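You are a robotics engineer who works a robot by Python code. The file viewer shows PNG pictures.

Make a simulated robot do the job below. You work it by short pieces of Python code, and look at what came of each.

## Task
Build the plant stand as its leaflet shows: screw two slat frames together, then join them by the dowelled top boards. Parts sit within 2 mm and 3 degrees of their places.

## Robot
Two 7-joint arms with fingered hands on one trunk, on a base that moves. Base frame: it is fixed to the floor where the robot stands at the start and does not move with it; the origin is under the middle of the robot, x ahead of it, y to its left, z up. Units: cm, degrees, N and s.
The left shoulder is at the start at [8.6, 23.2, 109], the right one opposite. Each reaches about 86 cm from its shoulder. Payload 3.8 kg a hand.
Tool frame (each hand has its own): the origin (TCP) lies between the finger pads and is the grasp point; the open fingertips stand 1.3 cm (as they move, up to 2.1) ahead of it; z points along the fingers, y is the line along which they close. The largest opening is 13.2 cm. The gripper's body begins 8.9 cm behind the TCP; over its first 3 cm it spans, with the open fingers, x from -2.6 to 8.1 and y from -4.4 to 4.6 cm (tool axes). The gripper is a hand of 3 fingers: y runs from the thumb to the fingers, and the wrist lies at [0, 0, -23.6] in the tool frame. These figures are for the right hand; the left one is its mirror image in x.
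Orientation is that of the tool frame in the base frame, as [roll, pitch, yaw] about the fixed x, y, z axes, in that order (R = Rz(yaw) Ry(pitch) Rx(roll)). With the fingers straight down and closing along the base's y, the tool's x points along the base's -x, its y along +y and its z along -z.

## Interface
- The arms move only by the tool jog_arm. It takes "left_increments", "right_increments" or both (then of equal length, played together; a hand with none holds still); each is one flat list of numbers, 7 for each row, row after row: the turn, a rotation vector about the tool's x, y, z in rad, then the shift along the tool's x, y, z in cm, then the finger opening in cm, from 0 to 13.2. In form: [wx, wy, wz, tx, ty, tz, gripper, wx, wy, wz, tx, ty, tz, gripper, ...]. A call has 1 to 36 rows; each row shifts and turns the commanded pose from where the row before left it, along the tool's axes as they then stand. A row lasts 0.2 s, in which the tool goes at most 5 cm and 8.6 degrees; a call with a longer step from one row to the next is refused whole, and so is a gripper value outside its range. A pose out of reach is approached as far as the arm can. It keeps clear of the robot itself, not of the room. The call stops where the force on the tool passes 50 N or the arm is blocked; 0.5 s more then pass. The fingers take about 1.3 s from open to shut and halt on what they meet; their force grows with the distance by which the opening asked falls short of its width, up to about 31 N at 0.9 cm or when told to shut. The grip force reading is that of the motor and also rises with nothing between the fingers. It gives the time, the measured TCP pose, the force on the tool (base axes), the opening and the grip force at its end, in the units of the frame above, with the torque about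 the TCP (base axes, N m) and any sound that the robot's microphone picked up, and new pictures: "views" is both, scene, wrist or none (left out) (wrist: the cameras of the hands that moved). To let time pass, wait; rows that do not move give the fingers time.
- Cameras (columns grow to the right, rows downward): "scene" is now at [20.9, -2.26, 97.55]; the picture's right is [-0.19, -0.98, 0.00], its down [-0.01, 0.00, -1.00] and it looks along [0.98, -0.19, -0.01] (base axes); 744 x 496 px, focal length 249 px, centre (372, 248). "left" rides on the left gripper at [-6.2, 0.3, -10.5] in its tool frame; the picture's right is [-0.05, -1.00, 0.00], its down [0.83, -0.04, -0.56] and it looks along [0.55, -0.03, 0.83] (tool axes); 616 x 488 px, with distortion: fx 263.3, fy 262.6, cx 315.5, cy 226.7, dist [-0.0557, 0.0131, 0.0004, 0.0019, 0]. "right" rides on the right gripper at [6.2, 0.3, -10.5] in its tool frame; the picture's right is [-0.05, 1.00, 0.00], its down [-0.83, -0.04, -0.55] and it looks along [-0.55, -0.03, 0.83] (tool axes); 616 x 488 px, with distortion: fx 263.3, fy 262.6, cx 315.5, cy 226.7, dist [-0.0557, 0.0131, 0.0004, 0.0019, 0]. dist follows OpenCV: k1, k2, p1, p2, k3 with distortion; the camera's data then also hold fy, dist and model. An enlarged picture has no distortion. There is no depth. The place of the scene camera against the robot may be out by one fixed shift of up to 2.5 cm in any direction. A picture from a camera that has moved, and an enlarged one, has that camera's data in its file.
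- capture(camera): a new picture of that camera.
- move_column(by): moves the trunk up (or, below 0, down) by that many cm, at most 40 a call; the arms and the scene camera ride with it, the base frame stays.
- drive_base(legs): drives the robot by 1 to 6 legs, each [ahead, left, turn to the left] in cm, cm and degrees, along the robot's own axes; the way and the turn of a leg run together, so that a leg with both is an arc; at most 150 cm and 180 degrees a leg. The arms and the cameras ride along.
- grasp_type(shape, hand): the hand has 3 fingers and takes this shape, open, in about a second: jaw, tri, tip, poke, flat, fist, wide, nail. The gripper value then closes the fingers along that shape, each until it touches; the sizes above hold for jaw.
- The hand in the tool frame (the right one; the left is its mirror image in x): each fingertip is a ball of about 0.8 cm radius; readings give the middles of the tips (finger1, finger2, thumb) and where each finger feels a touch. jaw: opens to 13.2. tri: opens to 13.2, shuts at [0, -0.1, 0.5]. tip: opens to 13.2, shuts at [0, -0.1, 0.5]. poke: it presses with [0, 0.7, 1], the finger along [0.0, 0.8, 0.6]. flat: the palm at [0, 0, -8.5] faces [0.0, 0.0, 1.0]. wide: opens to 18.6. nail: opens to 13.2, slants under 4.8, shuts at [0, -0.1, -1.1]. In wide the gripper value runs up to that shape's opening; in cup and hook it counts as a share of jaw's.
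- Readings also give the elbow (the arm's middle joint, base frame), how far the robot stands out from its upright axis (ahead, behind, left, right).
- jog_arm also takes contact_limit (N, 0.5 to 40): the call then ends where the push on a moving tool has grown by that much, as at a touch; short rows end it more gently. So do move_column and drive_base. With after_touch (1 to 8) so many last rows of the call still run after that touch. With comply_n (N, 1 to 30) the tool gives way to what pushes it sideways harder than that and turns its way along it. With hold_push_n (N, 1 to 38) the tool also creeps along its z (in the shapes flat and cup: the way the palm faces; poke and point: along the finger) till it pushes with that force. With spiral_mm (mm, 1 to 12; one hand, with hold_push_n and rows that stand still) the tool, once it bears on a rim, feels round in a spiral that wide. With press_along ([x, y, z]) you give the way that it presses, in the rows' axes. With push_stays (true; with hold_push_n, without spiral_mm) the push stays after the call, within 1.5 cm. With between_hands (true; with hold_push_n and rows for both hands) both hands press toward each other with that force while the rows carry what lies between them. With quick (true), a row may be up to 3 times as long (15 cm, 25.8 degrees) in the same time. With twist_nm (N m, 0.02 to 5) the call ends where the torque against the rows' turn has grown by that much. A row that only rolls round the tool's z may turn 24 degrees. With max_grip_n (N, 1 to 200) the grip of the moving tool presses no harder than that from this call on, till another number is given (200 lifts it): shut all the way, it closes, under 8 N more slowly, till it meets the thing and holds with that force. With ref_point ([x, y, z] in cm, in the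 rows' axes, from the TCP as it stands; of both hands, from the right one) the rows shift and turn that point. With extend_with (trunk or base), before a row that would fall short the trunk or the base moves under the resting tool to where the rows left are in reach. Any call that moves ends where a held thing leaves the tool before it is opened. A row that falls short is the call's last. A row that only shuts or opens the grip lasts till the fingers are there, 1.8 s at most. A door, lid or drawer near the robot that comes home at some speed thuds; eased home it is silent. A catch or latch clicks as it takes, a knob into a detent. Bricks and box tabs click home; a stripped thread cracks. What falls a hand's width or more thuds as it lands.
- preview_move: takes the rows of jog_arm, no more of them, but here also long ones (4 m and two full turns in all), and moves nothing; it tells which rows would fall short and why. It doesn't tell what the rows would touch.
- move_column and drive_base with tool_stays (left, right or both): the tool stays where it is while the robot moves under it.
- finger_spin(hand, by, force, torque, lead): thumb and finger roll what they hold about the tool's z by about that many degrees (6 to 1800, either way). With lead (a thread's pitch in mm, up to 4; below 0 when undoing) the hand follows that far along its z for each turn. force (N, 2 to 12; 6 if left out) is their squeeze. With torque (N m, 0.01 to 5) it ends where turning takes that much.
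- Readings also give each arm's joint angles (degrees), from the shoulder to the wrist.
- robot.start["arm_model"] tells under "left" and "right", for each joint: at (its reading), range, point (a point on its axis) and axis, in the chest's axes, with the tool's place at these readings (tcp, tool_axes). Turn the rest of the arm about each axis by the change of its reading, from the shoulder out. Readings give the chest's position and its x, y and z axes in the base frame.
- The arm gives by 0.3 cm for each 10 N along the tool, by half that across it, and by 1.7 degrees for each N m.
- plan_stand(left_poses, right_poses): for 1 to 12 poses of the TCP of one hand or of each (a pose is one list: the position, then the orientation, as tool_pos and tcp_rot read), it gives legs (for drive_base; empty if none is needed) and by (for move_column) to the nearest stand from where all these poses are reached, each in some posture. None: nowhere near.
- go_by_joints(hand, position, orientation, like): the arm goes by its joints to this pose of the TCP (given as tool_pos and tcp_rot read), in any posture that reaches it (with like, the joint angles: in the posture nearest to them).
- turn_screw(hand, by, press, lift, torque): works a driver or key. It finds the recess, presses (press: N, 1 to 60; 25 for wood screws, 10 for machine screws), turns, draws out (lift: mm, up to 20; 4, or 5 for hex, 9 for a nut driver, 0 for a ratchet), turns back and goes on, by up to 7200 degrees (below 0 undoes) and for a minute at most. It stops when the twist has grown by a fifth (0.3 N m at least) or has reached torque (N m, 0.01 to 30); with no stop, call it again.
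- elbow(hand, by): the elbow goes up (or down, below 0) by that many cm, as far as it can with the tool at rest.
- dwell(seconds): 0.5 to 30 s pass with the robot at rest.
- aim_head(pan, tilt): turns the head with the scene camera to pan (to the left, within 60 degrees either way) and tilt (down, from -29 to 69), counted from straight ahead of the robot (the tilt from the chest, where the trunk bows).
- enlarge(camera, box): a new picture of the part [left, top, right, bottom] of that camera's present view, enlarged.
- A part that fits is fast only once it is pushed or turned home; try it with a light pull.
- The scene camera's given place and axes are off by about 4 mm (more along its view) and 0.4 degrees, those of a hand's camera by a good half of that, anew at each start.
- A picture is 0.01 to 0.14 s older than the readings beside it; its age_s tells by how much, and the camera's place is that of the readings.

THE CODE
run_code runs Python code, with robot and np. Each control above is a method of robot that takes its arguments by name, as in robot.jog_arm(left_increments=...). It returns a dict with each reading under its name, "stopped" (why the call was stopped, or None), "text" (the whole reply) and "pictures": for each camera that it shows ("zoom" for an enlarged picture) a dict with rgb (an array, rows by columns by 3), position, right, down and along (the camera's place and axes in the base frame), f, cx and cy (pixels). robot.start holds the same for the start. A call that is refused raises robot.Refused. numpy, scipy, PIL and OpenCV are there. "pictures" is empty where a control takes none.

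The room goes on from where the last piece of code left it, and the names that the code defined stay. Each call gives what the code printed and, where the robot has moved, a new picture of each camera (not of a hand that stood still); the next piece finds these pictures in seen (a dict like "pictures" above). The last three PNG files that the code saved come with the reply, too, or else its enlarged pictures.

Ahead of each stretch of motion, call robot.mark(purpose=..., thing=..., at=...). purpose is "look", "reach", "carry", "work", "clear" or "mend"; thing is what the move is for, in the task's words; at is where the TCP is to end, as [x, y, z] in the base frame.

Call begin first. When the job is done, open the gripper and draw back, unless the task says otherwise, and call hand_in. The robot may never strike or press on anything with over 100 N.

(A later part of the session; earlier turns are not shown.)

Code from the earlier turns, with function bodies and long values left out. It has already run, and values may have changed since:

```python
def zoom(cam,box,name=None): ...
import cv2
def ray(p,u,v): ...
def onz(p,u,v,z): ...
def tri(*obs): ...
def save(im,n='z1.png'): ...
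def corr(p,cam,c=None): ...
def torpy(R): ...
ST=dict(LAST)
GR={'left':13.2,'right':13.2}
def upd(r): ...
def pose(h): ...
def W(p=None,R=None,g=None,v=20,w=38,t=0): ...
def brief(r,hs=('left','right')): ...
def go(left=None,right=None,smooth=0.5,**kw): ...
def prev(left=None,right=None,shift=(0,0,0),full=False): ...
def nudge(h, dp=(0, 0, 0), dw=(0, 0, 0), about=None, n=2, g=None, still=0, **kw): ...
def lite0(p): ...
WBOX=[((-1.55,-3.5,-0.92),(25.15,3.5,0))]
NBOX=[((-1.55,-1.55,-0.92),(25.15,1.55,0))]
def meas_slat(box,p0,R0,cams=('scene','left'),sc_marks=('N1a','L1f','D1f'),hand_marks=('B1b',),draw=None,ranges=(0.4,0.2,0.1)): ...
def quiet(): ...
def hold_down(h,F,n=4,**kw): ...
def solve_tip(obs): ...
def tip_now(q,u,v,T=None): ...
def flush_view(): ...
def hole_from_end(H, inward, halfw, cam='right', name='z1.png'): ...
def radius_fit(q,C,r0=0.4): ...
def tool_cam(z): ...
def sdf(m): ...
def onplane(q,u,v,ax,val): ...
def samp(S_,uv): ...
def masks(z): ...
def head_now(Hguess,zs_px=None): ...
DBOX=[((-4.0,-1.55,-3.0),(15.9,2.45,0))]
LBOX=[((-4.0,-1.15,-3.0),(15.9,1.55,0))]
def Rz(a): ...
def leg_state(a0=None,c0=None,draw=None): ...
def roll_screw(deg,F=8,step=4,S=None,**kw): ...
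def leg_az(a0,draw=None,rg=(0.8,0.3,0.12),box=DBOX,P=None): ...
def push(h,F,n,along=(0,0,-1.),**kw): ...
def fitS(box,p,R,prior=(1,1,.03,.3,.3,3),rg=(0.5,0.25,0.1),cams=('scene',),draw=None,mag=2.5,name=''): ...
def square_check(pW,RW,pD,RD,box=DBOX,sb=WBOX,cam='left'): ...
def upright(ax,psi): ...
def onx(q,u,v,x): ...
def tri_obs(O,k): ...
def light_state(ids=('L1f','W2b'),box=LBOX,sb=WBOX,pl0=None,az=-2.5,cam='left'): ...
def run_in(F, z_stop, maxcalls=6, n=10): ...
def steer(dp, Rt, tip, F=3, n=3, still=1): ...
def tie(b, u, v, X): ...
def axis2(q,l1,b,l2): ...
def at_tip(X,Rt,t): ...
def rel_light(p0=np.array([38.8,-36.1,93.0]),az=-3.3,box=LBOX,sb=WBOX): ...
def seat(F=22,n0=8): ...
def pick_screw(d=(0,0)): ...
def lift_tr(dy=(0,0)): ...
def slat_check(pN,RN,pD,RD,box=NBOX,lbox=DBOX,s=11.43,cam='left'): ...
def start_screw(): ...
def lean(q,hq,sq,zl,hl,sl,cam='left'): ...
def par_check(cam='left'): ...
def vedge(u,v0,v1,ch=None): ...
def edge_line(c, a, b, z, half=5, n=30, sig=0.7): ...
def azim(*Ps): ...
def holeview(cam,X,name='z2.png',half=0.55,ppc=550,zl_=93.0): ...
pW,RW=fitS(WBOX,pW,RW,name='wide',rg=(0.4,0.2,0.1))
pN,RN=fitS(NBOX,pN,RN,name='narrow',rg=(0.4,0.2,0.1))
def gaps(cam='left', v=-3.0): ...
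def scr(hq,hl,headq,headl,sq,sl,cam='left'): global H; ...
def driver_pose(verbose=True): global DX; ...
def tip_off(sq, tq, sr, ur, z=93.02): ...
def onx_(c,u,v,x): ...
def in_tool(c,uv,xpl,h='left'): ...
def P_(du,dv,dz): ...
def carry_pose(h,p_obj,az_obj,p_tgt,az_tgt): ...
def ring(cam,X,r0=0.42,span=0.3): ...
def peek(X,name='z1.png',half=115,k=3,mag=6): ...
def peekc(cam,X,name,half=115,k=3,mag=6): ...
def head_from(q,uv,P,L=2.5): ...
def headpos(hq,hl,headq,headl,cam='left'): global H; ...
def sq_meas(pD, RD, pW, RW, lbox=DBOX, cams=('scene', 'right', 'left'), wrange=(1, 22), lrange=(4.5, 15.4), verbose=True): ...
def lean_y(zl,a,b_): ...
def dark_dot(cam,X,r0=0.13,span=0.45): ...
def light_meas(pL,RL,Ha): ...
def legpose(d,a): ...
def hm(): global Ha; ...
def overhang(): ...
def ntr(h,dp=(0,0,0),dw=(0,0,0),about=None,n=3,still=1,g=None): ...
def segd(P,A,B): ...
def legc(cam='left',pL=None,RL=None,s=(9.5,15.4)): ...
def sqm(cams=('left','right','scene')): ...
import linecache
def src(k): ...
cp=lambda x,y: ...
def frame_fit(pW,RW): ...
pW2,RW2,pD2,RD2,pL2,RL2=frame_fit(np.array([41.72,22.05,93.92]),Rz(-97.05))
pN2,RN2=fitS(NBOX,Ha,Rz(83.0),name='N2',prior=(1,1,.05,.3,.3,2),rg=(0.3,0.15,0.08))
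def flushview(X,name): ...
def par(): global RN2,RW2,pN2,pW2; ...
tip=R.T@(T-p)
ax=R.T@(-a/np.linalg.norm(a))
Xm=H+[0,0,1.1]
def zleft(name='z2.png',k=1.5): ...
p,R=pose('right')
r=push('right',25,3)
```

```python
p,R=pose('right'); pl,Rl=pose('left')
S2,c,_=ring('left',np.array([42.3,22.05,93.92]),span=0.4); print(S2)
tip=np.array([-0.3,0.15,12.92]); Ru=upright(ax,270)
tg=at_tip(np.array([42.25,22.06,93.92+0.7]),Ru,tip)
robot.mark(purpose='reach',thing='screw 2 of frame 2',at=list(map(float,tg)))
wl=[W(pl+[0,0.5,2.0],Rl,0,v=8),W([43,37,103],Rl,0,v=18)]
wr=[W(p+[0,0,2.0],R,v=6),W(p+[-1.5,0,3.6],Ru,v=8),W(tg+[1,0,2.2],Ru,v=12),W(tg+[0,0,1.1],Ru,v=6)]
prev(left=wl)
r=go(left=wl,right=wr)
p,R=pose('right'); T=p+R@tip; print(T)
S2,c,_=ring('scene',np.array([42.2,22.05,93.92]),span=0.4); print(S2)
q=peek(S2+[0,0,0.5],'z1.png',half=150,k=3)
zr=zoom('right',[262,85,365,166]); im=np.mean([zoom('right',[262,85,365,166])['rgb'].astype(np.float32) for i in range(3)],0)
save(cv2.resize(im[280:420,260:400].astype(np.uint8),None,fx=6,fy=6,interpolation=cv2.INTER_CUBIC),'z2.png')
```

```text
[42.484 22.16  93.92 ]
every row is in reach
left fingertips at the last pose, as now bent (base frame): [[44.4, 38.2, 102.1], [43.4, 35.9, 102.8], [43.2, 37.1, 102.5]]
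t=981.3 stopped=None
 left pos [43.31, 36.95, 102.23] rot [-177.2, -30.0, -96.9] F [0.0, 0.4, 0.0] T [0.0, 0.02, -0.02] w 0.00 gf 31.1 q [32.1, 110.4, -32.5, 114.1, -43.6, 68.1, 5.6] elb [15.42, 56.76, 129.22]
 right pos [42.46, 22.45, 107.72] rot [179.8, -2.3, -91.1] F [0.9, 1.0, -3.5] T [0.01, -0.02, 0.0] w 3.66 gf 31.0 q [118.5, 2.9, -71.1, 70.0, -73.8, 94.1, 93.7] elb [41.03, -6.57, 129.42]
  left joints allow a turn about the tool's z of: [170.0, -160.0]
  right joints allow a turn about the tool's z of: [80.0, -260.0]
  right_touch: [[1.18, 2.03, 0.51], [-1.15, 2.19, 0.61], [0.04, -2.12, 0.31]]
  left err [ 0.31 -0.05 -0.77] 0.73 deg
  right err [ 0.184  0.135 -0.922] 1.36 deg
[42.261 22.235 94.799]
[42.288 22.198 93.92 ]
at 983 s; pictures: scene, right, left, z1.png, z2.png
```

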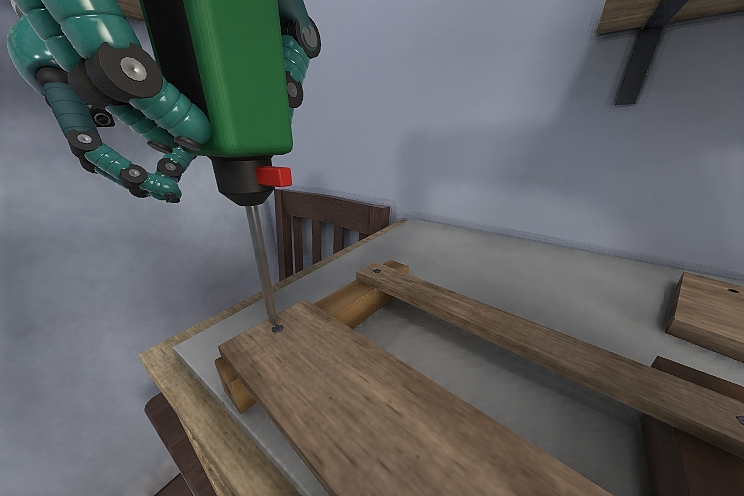

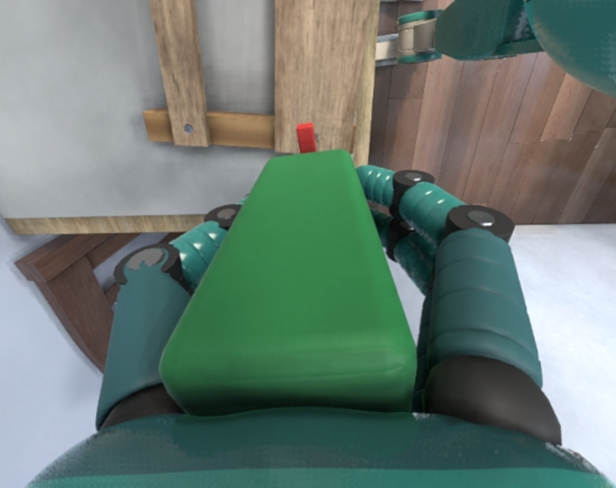

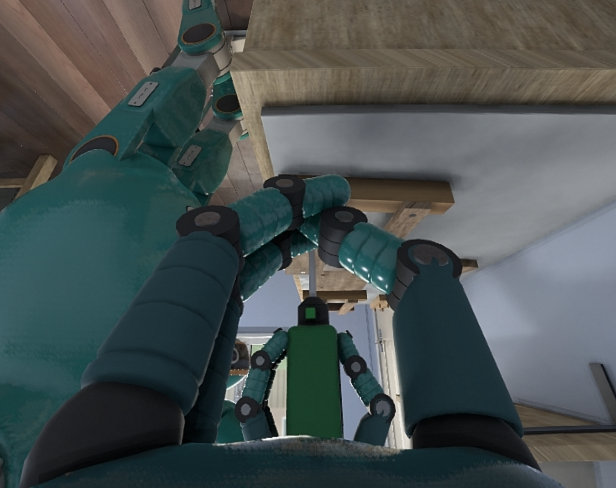

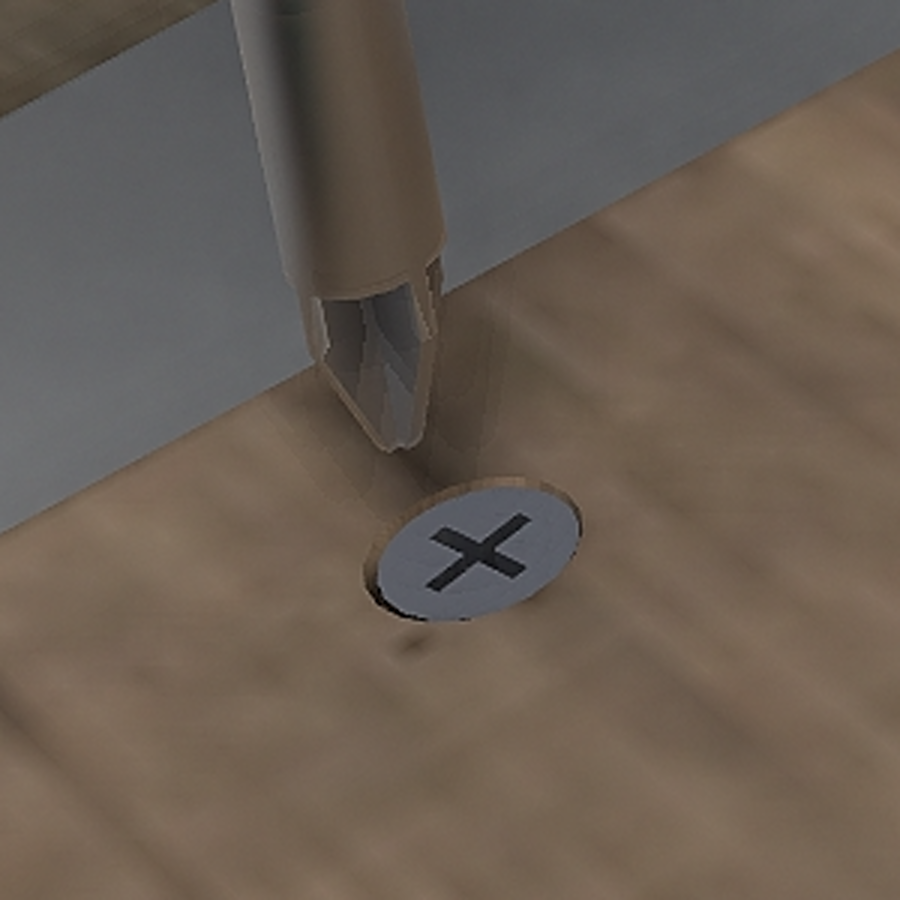

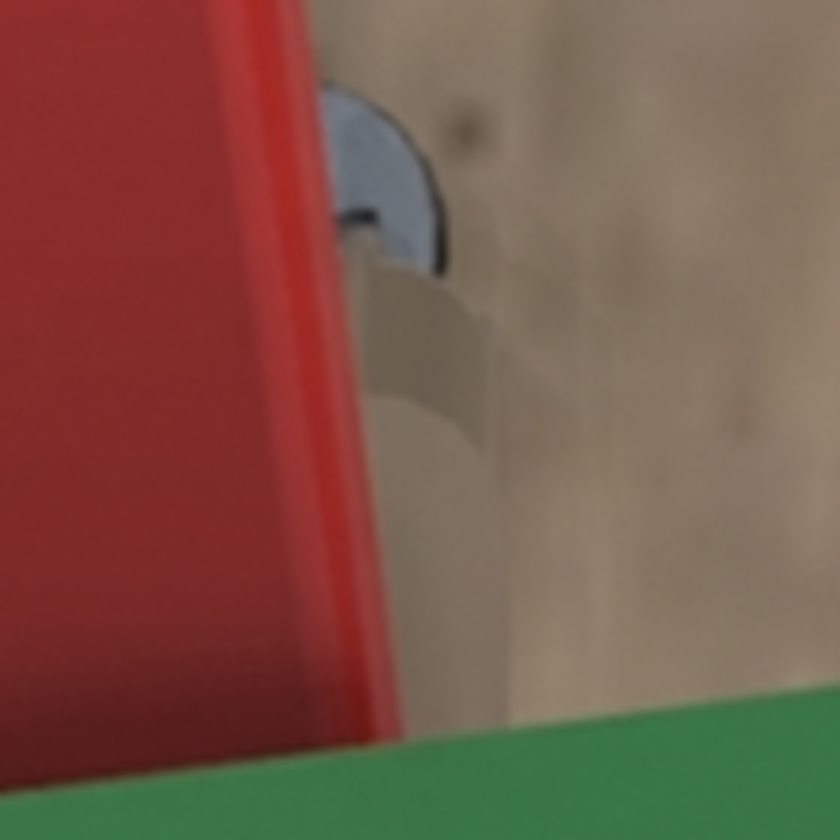

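```python
S=onz(q,479,552,93.89); b=tie(corr(zr,'right'),*cp(290,238),S)
o,d1=ray(b,*cp(372,300)); _,d2=ray(b,*cp(376,700)); n=np.cross(d1,d2); o2,d=ray(q,401,446); T=o2+d*((o-o2)@n)/(d@n); print(S,T-S)
d=S-T; r=nudge('right',(d[0],d[1],d[2]+0.15),n=2,show=False)
robot.mark(purpose='work',thing='screw 2 of frame 2',at=[42.6,22.4,106.4])
r=push('right',7.5,4); p,R=pose('right'); print(p,r['right_force'],r['right_wrist_torque'])
q=peek(S2+[0,0,0.5],'z1.png',half=150,k=3)
```

```text
[42.308 22.191 93.89 ] [-0.214  0.046  0.679]
[ 42.69  22.51 106.59] [0.2, -0.4, 7.9] [-0.01, -0.01, 0.22]
at 988 s; pictures: scene, right, z1.png
```

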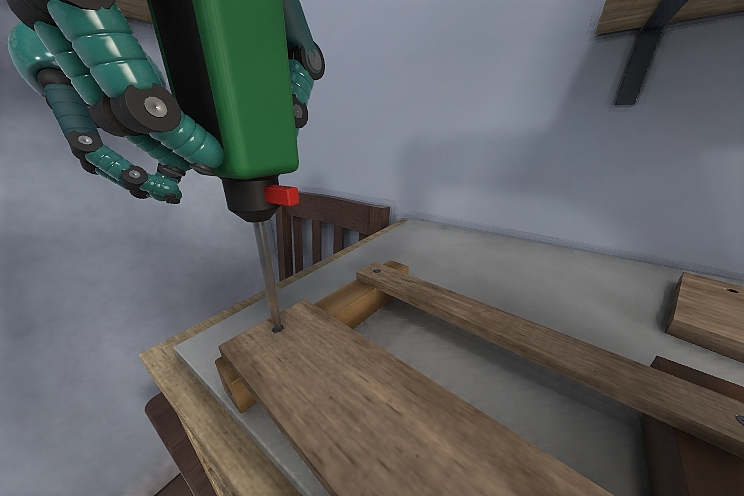

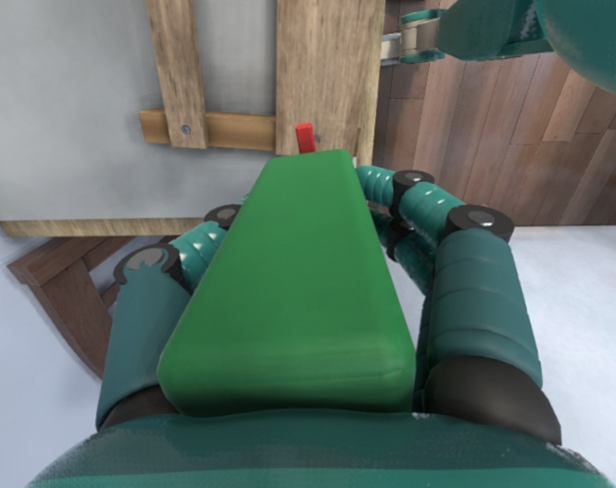

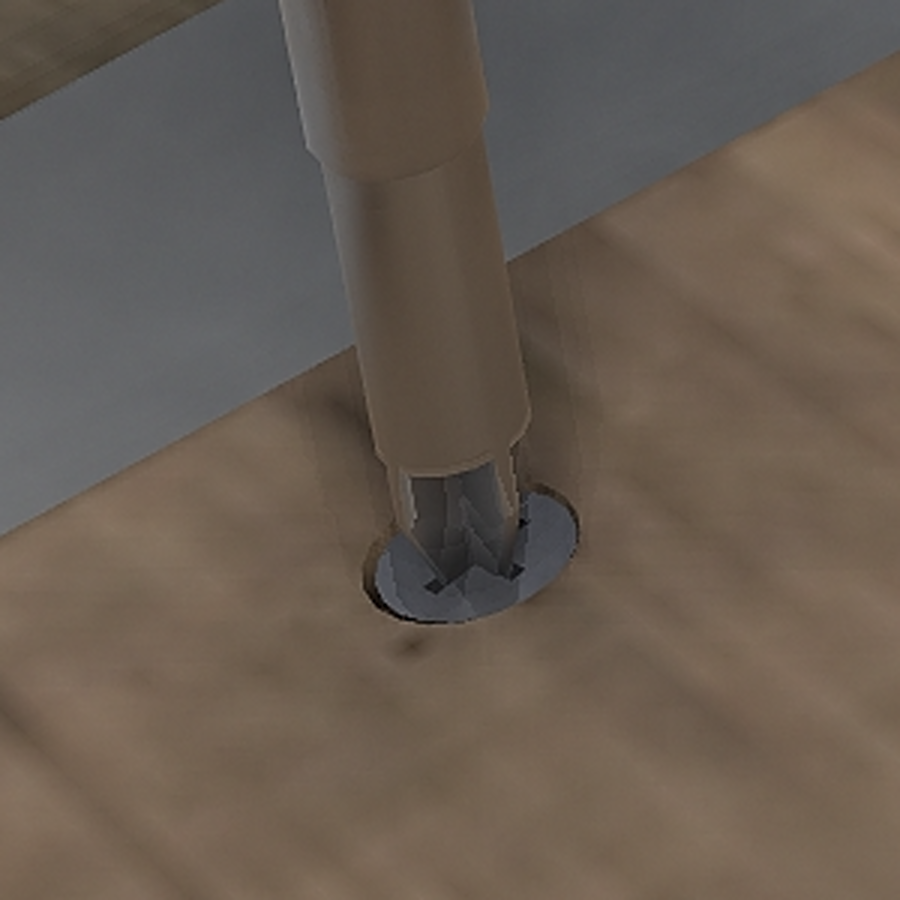

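```python
r=push('right',25,6); print(r['time_s'],r['right_tool_pos'],r['right_force'],r['right_wrist_torque'],[l for l in r['text'].split('\n') if 'heard' in l])
q=peek(S2+[0,0,0.5],'z1.png',half=150,k=3)
```

```text
991.2 [42.69, 22.46, 106.51] [0.8, 0.5, 22.0] [-0.05, -0.07, 0.58] []
at 992 s; pictures: scene, z1.png
```

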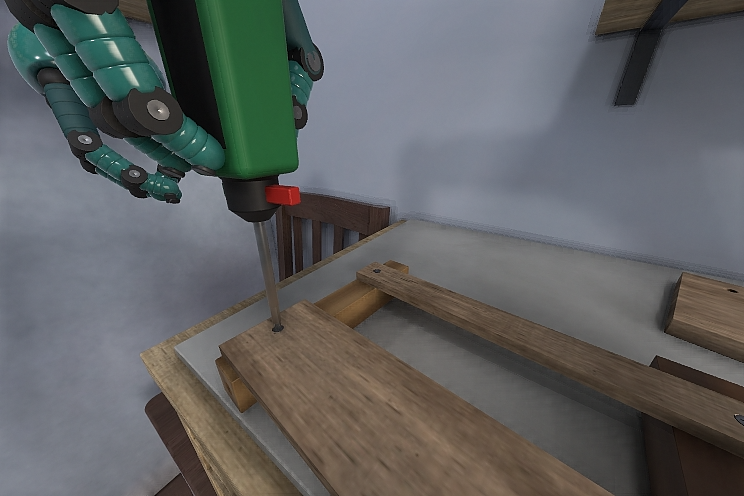

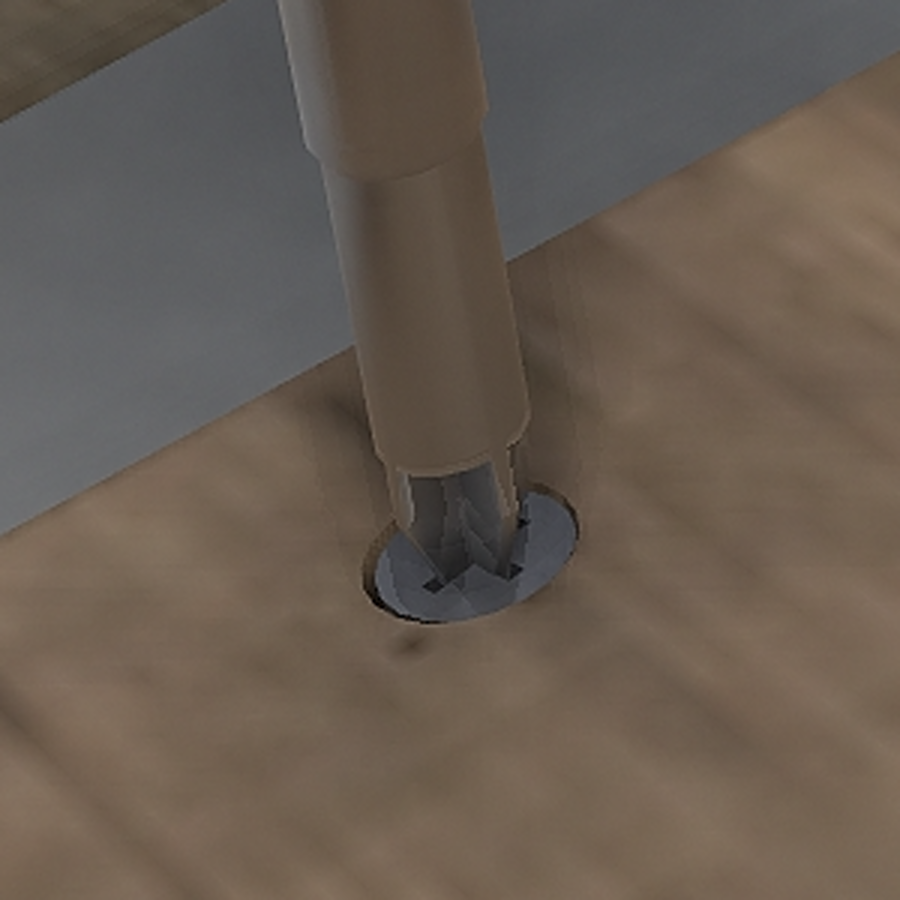

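```python
p,R=pose('right')
robot.mark(purpose='clear',thing='screw 2 of frame 2',at=[46,14,111])
r=go(right=[W(p+[0,0,2.0],R,v=6),W(p+[0.5,-1,5],Ru,v=12),W([46.5,17.5,113],Ru,v=14)])
par()
X1,c,im=ring('scene',pW2,span=0.2); X4,c,im4=ring('scene',pN2+RN2@[23.58,0,0],span=0.3); print(X1,X4)
pL2=pW2-[0,0,.92]; RL2=Rz(torpy(RW2)[2]+90-0.3); pD2=pW2+RW2@[23.58,0,0]-[0,0,.92]; RD2=RL2
print('light'); o=sq_meas(pL2,RL2,pW2,RW2,lbox=LBOX,cams=('scene',),lrange=(3.8,9.8))
print('dark'); o=sq_meas(pD2+[0.15,0,0],RD2,pW2+[0.15,0,0],RW2,lbox=DBOX,cams=('right',),lrange=(3.7,9.8))
peek(X1,'z1.png',half=80,k=4); peek(X4,'z2.png',half=80,k=4);
```

```text
t=994.4 stopped=None
 right pos [46.35, 17.52, 111.91] rot [-179.4, -3.0, -91.0] F [0.5, 0.9, -2.2] T [0.0, -0.01, -0.02] w 3.64 gf 30.6 q [119.0, 11.4, -69.9, 71.9, -72.2, 98.6, 88.6] elb [42.2, -10.53, 131.6]
  right joints allow a turn about the tool's z of: [130.0, -260.0]
  right_touch: [[1.09, 1.98, 0.51], [-1.14, 2.34, 0.6], [0.04, -2.14, 0.34]]
  right err [-0.15  0.02 -1.09] 1.12 deg
fit n [98] mad [0.003] sd [0.02  0.029 0.009 0.048 0.049 0.07 ] view corr [[0.0, -0.0, -0.0, 0.0, 0.0, -0.0]]
wide [42.296 22.214 93.924] [  0.058  -0.02  -98.18 ]
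fit n [155] mad [0.005] sd [0.039 0.058 0.019 0.091 0.091 0.13 ] view corr [[0.0, -0.0, -0.0, 0.0, 0.0, -0.0]]
narrow [50.289 -2.833 93.89 ] [ 0.156 -0.042 81.919]
dark side: along 11.475 across -0.075; light side: along 11.434 across -0.075
[42.284 22.194 93.924] [53.582 20.513 93.908]
light
scene {'L0': (-8.33, 5.6, 0.002, 0.05), 'L1': (-8.25, 5.6, 0.002, -0.03), 'W0': (81.84, 9.0, 0.001, -0.0), 'W1': (81.86, 15.0, 0.001, 0.0)}
dark
right {'W0': (81.81, 12.0, 0.003, 0.16), 'W1': (81.81, 9.0, 0.003, 0.17)}
at 1006 s; pictures: scene, right, z1.png, z2.png
```

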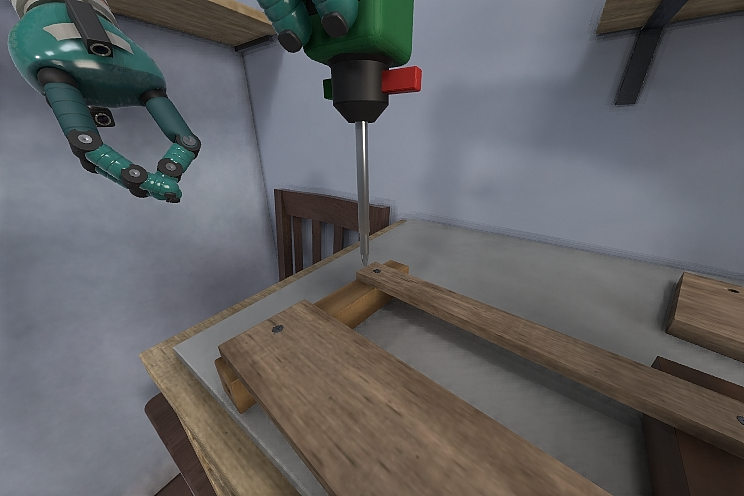

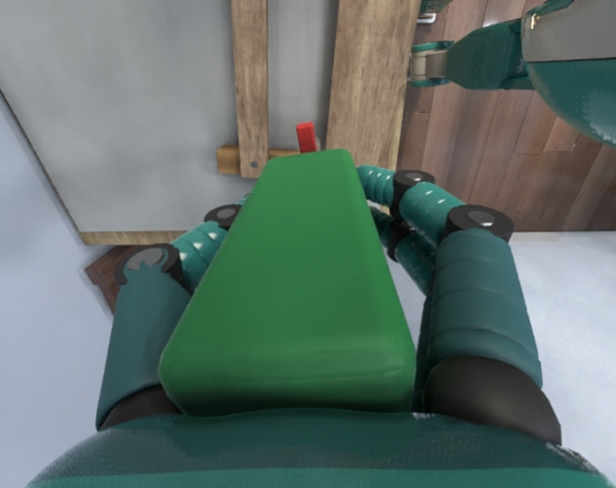

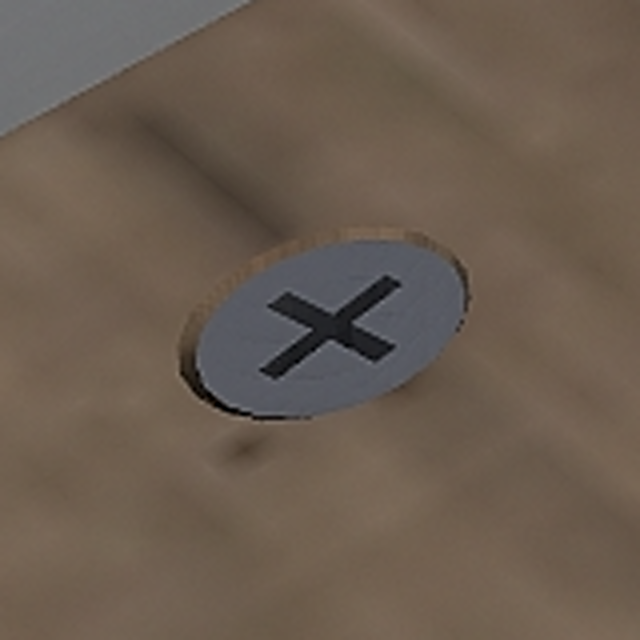

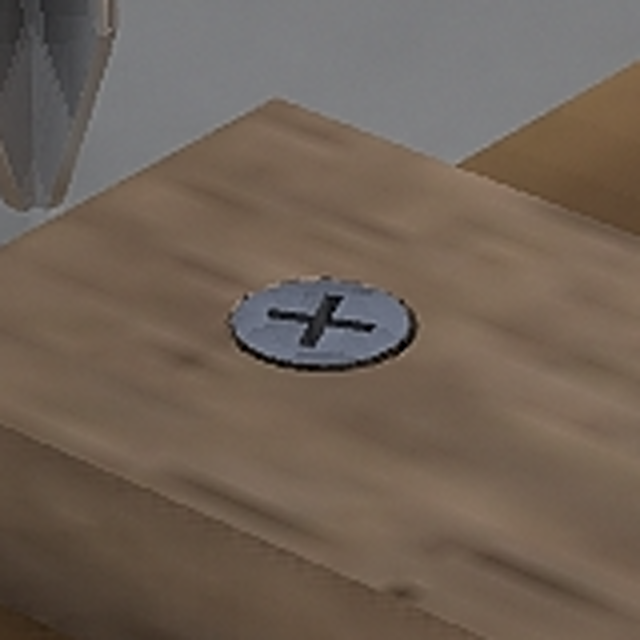

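```python
ks=[k for k in linecache.cache if k.startswith('code')]
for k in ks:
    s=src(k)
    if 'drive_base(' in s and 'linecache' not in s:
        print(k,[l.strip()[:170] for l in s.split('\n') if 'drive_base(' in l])
print(ST['robot x, y, heading'])
```

```text
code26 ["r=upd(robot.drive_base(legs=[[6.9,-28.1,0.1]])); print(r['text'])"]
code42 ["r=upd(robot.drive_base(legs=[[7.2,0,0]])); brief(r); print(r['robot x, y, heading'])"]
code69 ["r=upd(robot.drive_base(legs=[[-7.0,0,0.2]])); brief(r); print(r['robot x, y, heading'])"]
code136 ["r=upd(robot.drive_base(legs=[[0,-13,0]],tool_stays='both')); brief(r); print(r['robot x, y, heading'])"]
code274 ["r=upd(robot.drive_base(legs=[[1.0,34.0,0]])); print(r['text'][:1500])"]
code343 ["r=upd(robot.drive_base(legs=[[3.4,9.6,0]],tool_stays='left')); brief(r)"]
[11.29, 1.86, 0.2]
at 1006 s; pictures: none, as the robot has not moved
```

```python
robot.mark(purpose='carry',thing='electric driver',at=[74.8,-48.65,103.7])
r=upd(robot.drive_base(legs=[[2.7,-31.5,-0.2]])); brief(r); print(r['robot x, y, heading'])
r=upd(robot.aim_head(pan=-38,tilt=32))
pW,RW=fitS(WBOX,pW,RW,name='wide1',prior=(1,1,.02,.1,.1,2),rg=(0.6,0.3,0.1),draw='z1.png'); pN,RN=fitS(NBOX,pN,RN,name='narrow1',prior=(1,1,.02,.1,.1,2),rg=(0.6,0.3,0.1),draw='z2.png')
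```

```text
t=1010.2 stopped=None
 left pos [46.21, 5.99, 102.29] rot [-177.2, -29.9, -97.2] F [-0.5, 0.0, -0.3] T [0.02, 0.01, 0.0] w 0.00 gf 30.9 q [32.2, 110.2, -32.5, 113.9, -43.7, 68.2, 5.6] elb [18.52, 25.93, 128.53]
 right pos [49.19, -13.66, 111.65] rot [-179.5, -2.9, -91.4] F [-0.2, -0.1, -2.6] T [0.02, -0.03, 0.0] w 3.65 gf 31.1 q [118.9, 11.4, -69.9, 71.9, -72.3, 98.6, 88.6] elb [44.83, -41.78, 131.51]
  right_touch: [[1.05, 1.89, 0.54], [-1.16, 2.3, 0.62], [0.1, -2.1, 0.34]]
[13.77, -28.58, -0.1]
fit n [147] mad [0.01] sd [0.019 0.025 0.014 0.065 0.093 0.051] view corr [[-0.0, 0.0, 0.0, -0.0, 0.0, -0.0]]
wide1 [ 37.387 -59.159  93.944] [-0.082 -0.071 84.487]
fit n [164] mad [0.005] sd [0.027 0.023 0.015 0.085 0.09  0.12 ] view corr [[-0.0, -0.0, -0.0, 0.0, -0.0, 0.0]]
narrow1 [ 48.775 -60.416  93.921] [ 0.063  0.044 84.38 ]
at 1014 s; pictures: scene, right, left, z1.png, z2.png
```

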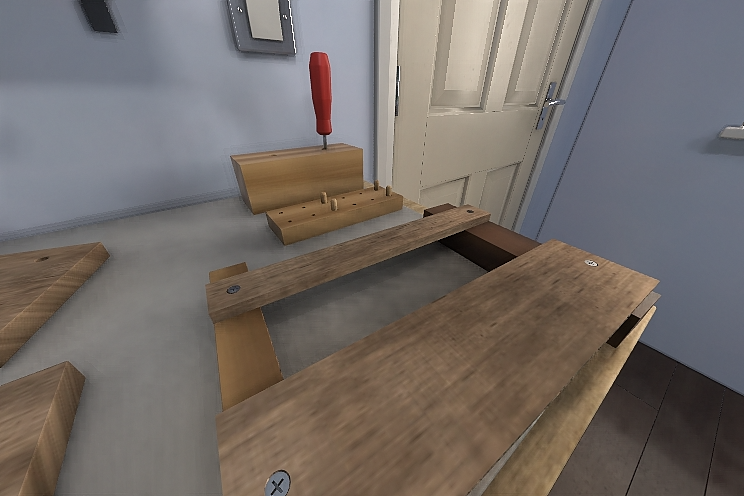

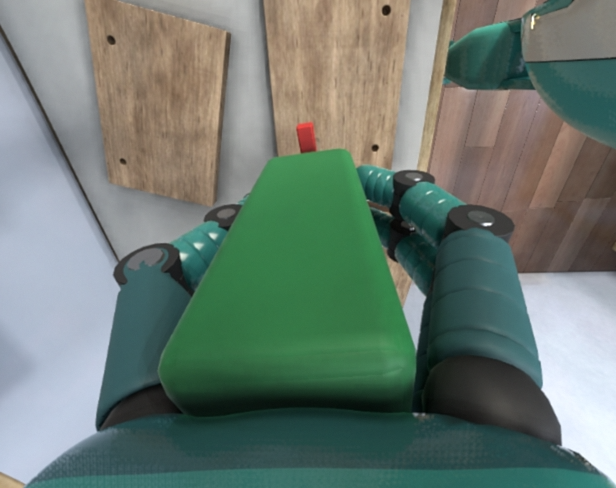

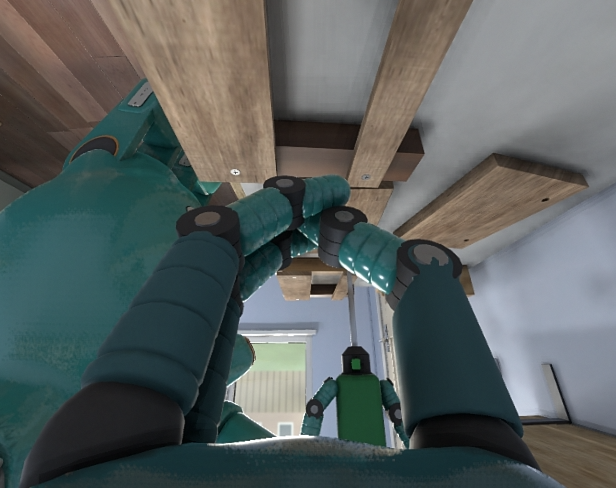

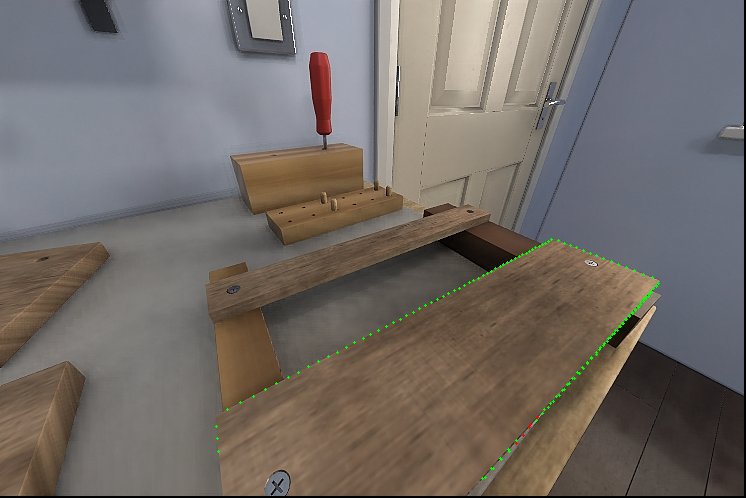

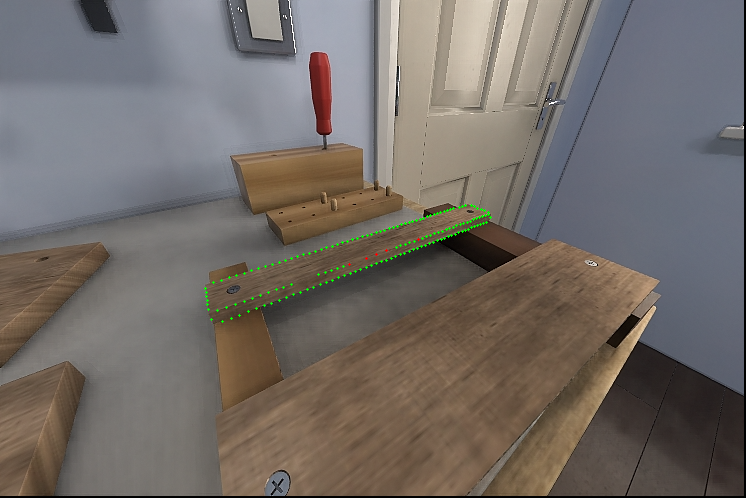

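```python
pts=[pW,pW+RW@[23.58,0,0],pN,pN+RN@[23.58,0,0]]; ims=[]; SX=[]
for X in pts:
    try:
        Xr,c,_=ring('scene',X,span=0.25); SX.append(Xr); qq=peek(Xr,None,half=75,k=3); ims.append(qq['rgb'])
    except Exception as e: print(e); SX.append(X)
save(np.hstack(ims),'z1.png'); print(np.round(SX,2))
def shear(SX):
    a=lambda d: np.degrees(np.arctan2(d[1],d[0]))
    print('slats %.2f %.2f legs %.2f %.2f'%(a(SX[1]-SX[0])-90,a(SX[3]-SX[2])-90,a(SX[2]-SX[0]),a(SX[3]-SX[1])),'len',[round(float(np.linalg.norm((SX[i]-SX[j])[:2])),2) for i,j in((0,1),(2,3),(0,2),(1,3),(0,3),(1,2))])
shear(SX)
az=torpy(RW)[2]-90
pL=pts[1]-[0,0,.93]; RL=Rz(az-0.8); pD=pW-[0,0,.93]; RD=RL
o=sq_meas(pL,RL,pW,RW,lbox=LBOX,cams=('scene',),lrange=(3.8,9.8)); o=sq_meas(pD,RD,pW,RW,lbox=DBOX,cams=('scene',),lrange=(3.7,9.8))
o=sq_meas(pD2,RD2,pW2,RW2,lbox=DBOX,cams=('left',),lrange=(3.7,9.8))
```

```text
[[ 37.38 -59.12  93.94]
 [ 39.65 -35.66  93.97]
 [ 48.73 -60.4   93.92]
 [ 51.05 -36.94  93.9 ]]
slats -5.52 -5.66 legs -6.47 -6.38 len [23.56, 23.58, 11.42, 11.47, 26.05, 26.35]
scene {'L0': (-6.61, 5.4, 0.002, -0.0), 'L1': (-6.61, 2.7, 0.002, -0.03), 'W0': (84.42, 21.0, 0.002, -0.02), 'W1': (84.41, 11.7, 0.001, 0.03)}
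scene {'L0': (-6.35, 3.0, 0.004, -0.04), 'L1': (-6.32, 5.4, 0.002, -0.05), 'W0': (84.42, 21.0, 0.002, -0.02), 'W1': (84.41, 11.7, 0.001, 0.03)}
left {'L1': (-8.35, 6.0, 0.002, -0.16), 'W0': (81.96, 8.8, 0.002, -0.06), 'W1': (81.96, 9.0, 0.001, -0.04)}
at 1034 s; pictures: z1.png
```

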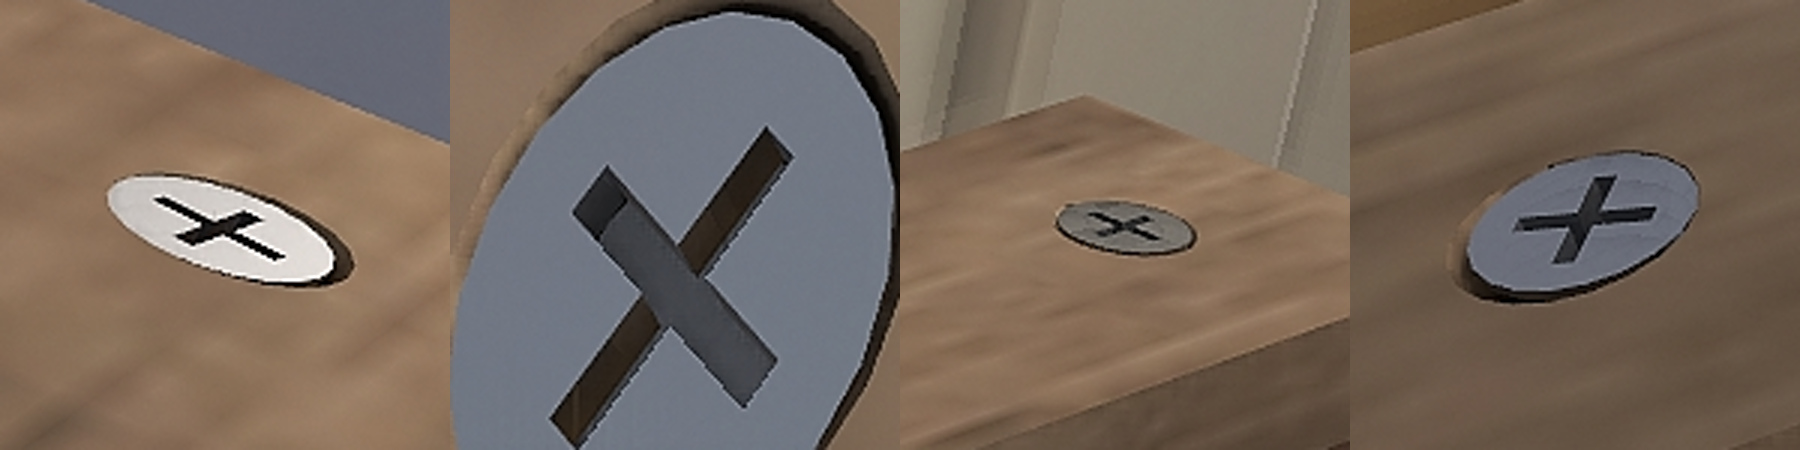

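```python
Rh_=upright(ax,183.3); HH=np.array([74.8,-48.65,97.0]); tg=at_tip(HH+[0,0,1.3],Rh_,tip); print(tg,torpy(Rh_))
wr=[W([53,-40,113],upright(ax,225),v=20,w=34),W([60,-49,113],Rh_,v=16,w=34),W(tg+[-2,-0.1,1.0],Rh_,v=14),W(tg,Rh_,v=5)]
prev(right=wr)
robot.mark(purpose='carry',thing='electric driver',at=[74.8,-48.65,103.7])
r=go(right=wr)
p,R=pose('right'); T=p+R@tip; print(T)
q=peek(HH+[0,0,0.7],'z1.png',half=75,k=6)
zr=zoom('right',[262,85,365,166],'z2.png')
```

```text
[ 75.056 -48.661 111.222] [-179.449   -2.461 -176.712]
every row is in reach
right fingertips at the last pose, as now bent (base frame): [[73.5, -46.2, 111.4], [75.9, -45.8, 111.2], [75.0, -51.2, 111.7]]
t=1041.9 stopped=None
 right pos [74.96, -48.5, 111.87] rot [-179.5, -2.1, -177.0] F [-0.5, 0.2, -3.9] T [-0.02, 0.02, -0.03] w 3.65 gf 30.7 q [108.7, 32.0, -80.8, 26.7, -78.7, 103.8, 104.8] elb [47.34, -54.58, 128.77]
  right joints allow a turn about the tool's z of: [60.0, -270.0]
  right_touch: [[1.11, 2.02, 0.52], [-1.13, 2.28, 0.55], [0.01, -2.11, 0.33]]
  right err [-0.096  0.161  0.648] 0.47 deg
[ 74.785 -48.472  98.947]
at 1043 s; pictures: scene, right, z1.png, z2.png
```

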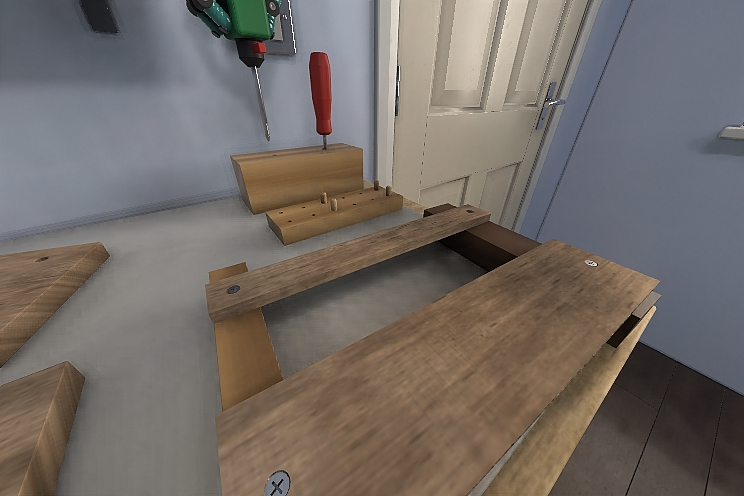

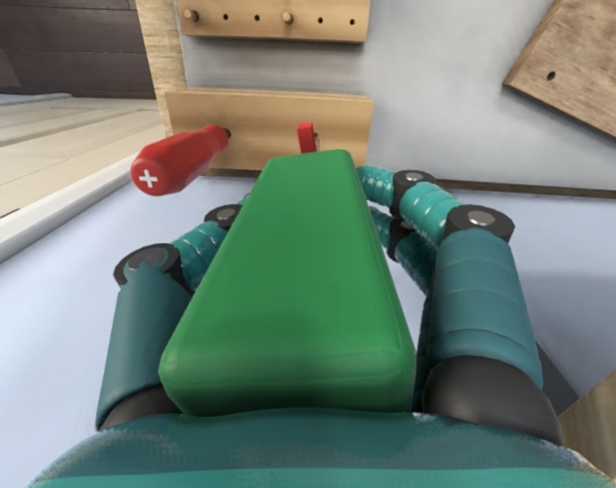

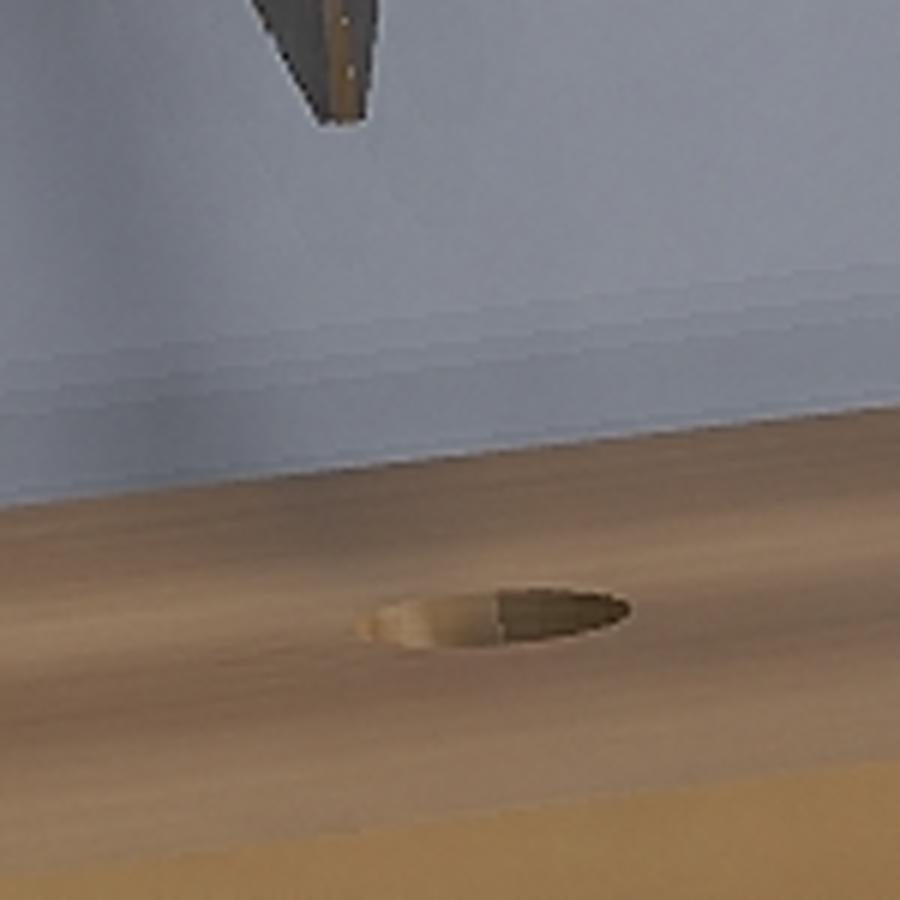

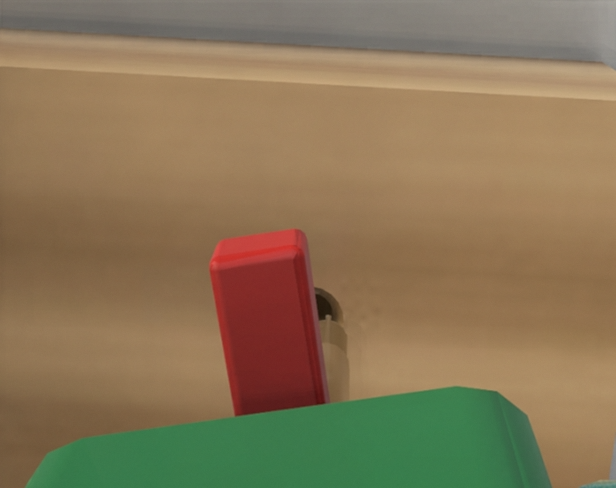

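```python
b=corr(zr,'right'); S,e=tri((q,494,617),(b,310,319)); b=tie(b,310,319,S); qq=tie(q,494,617,S); T,e2=tri((qq,342,123),(b,322,332)); print(S,e,T-S,e2)
d=S-T; p,R=pose('right')
r=go(right=[W(p+[d[0],d[1],d[2]+0.9],R,v=4),W(p+[d[0],d[1],d[2]+0.2],R,v=4)],smooth=0.2,show=False)
q=peek(HH+[0,0,0.4],'z1.png',half=75,k=6); zr=zoom('right',[262,85,365,166],'z2.png')
```

```text
[ 74.976 -48.729  97.033] [0.002, 0.002] [-0.242  0.253  1.948] [0.027, 0.027]
at 1047 s; pictures: scene, right, z1.png, z2.png
```

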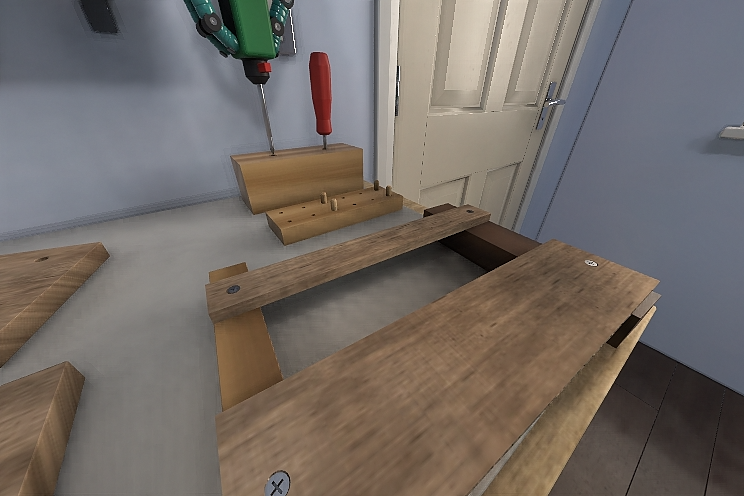

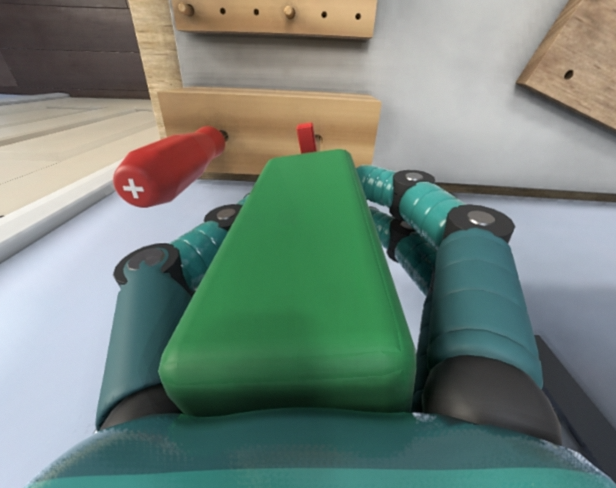

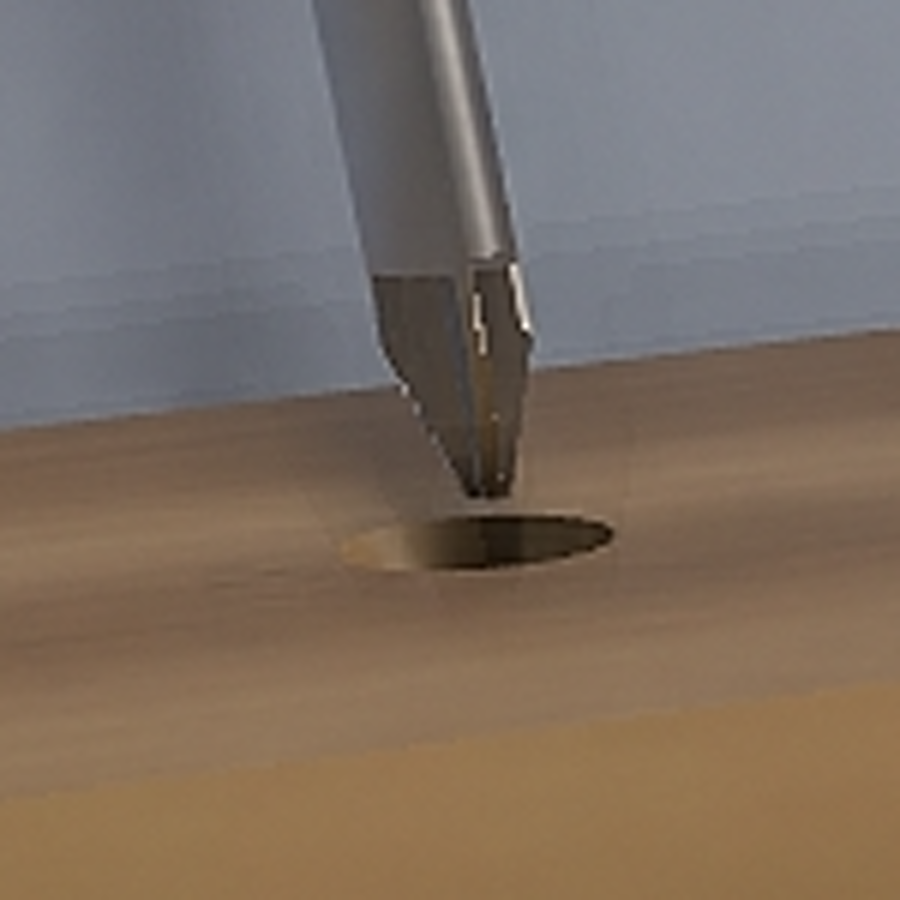

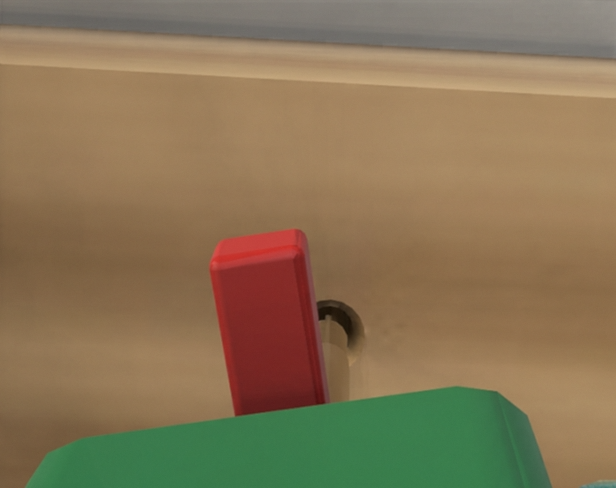

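```python
import inspect
print(pose('right'), pose('left'), GR)
```

```text
(array([ 75.02, -48.76, 110.04]), array([[-0.998, -0.053, -0.036],
       [-0.052,  0.999, -0.012],
       [ 0.037, -0.01 , -0.999]])) (array([ 46.22,   6.01, 102.28]), array([[-0.109, -0.994, -0.014],
       [-0.86 ,  0.101, -0.5  ],
       [ 0.498, -0.042, -0.866]])) {'left': 0, 'right': 0}
at 1047 s; pictures: none, as the robot has not moved
```

```python
r=robot.capture(camera='right'); save(r['pictures']['right']['rgb'],'a.png')
q=peek([74.98,-48.73,98.0],'b.png')
r=robot.capture(camera='scene'); save(r['pictures']['scene']['rgb'],'c.png')
print(ST['right_force'],ST['right_grip_width'])
```

```text
[0.7, -0.7, -2.8] 3.65
at 1050 s; pictures: a.png, b.png, c.png
```

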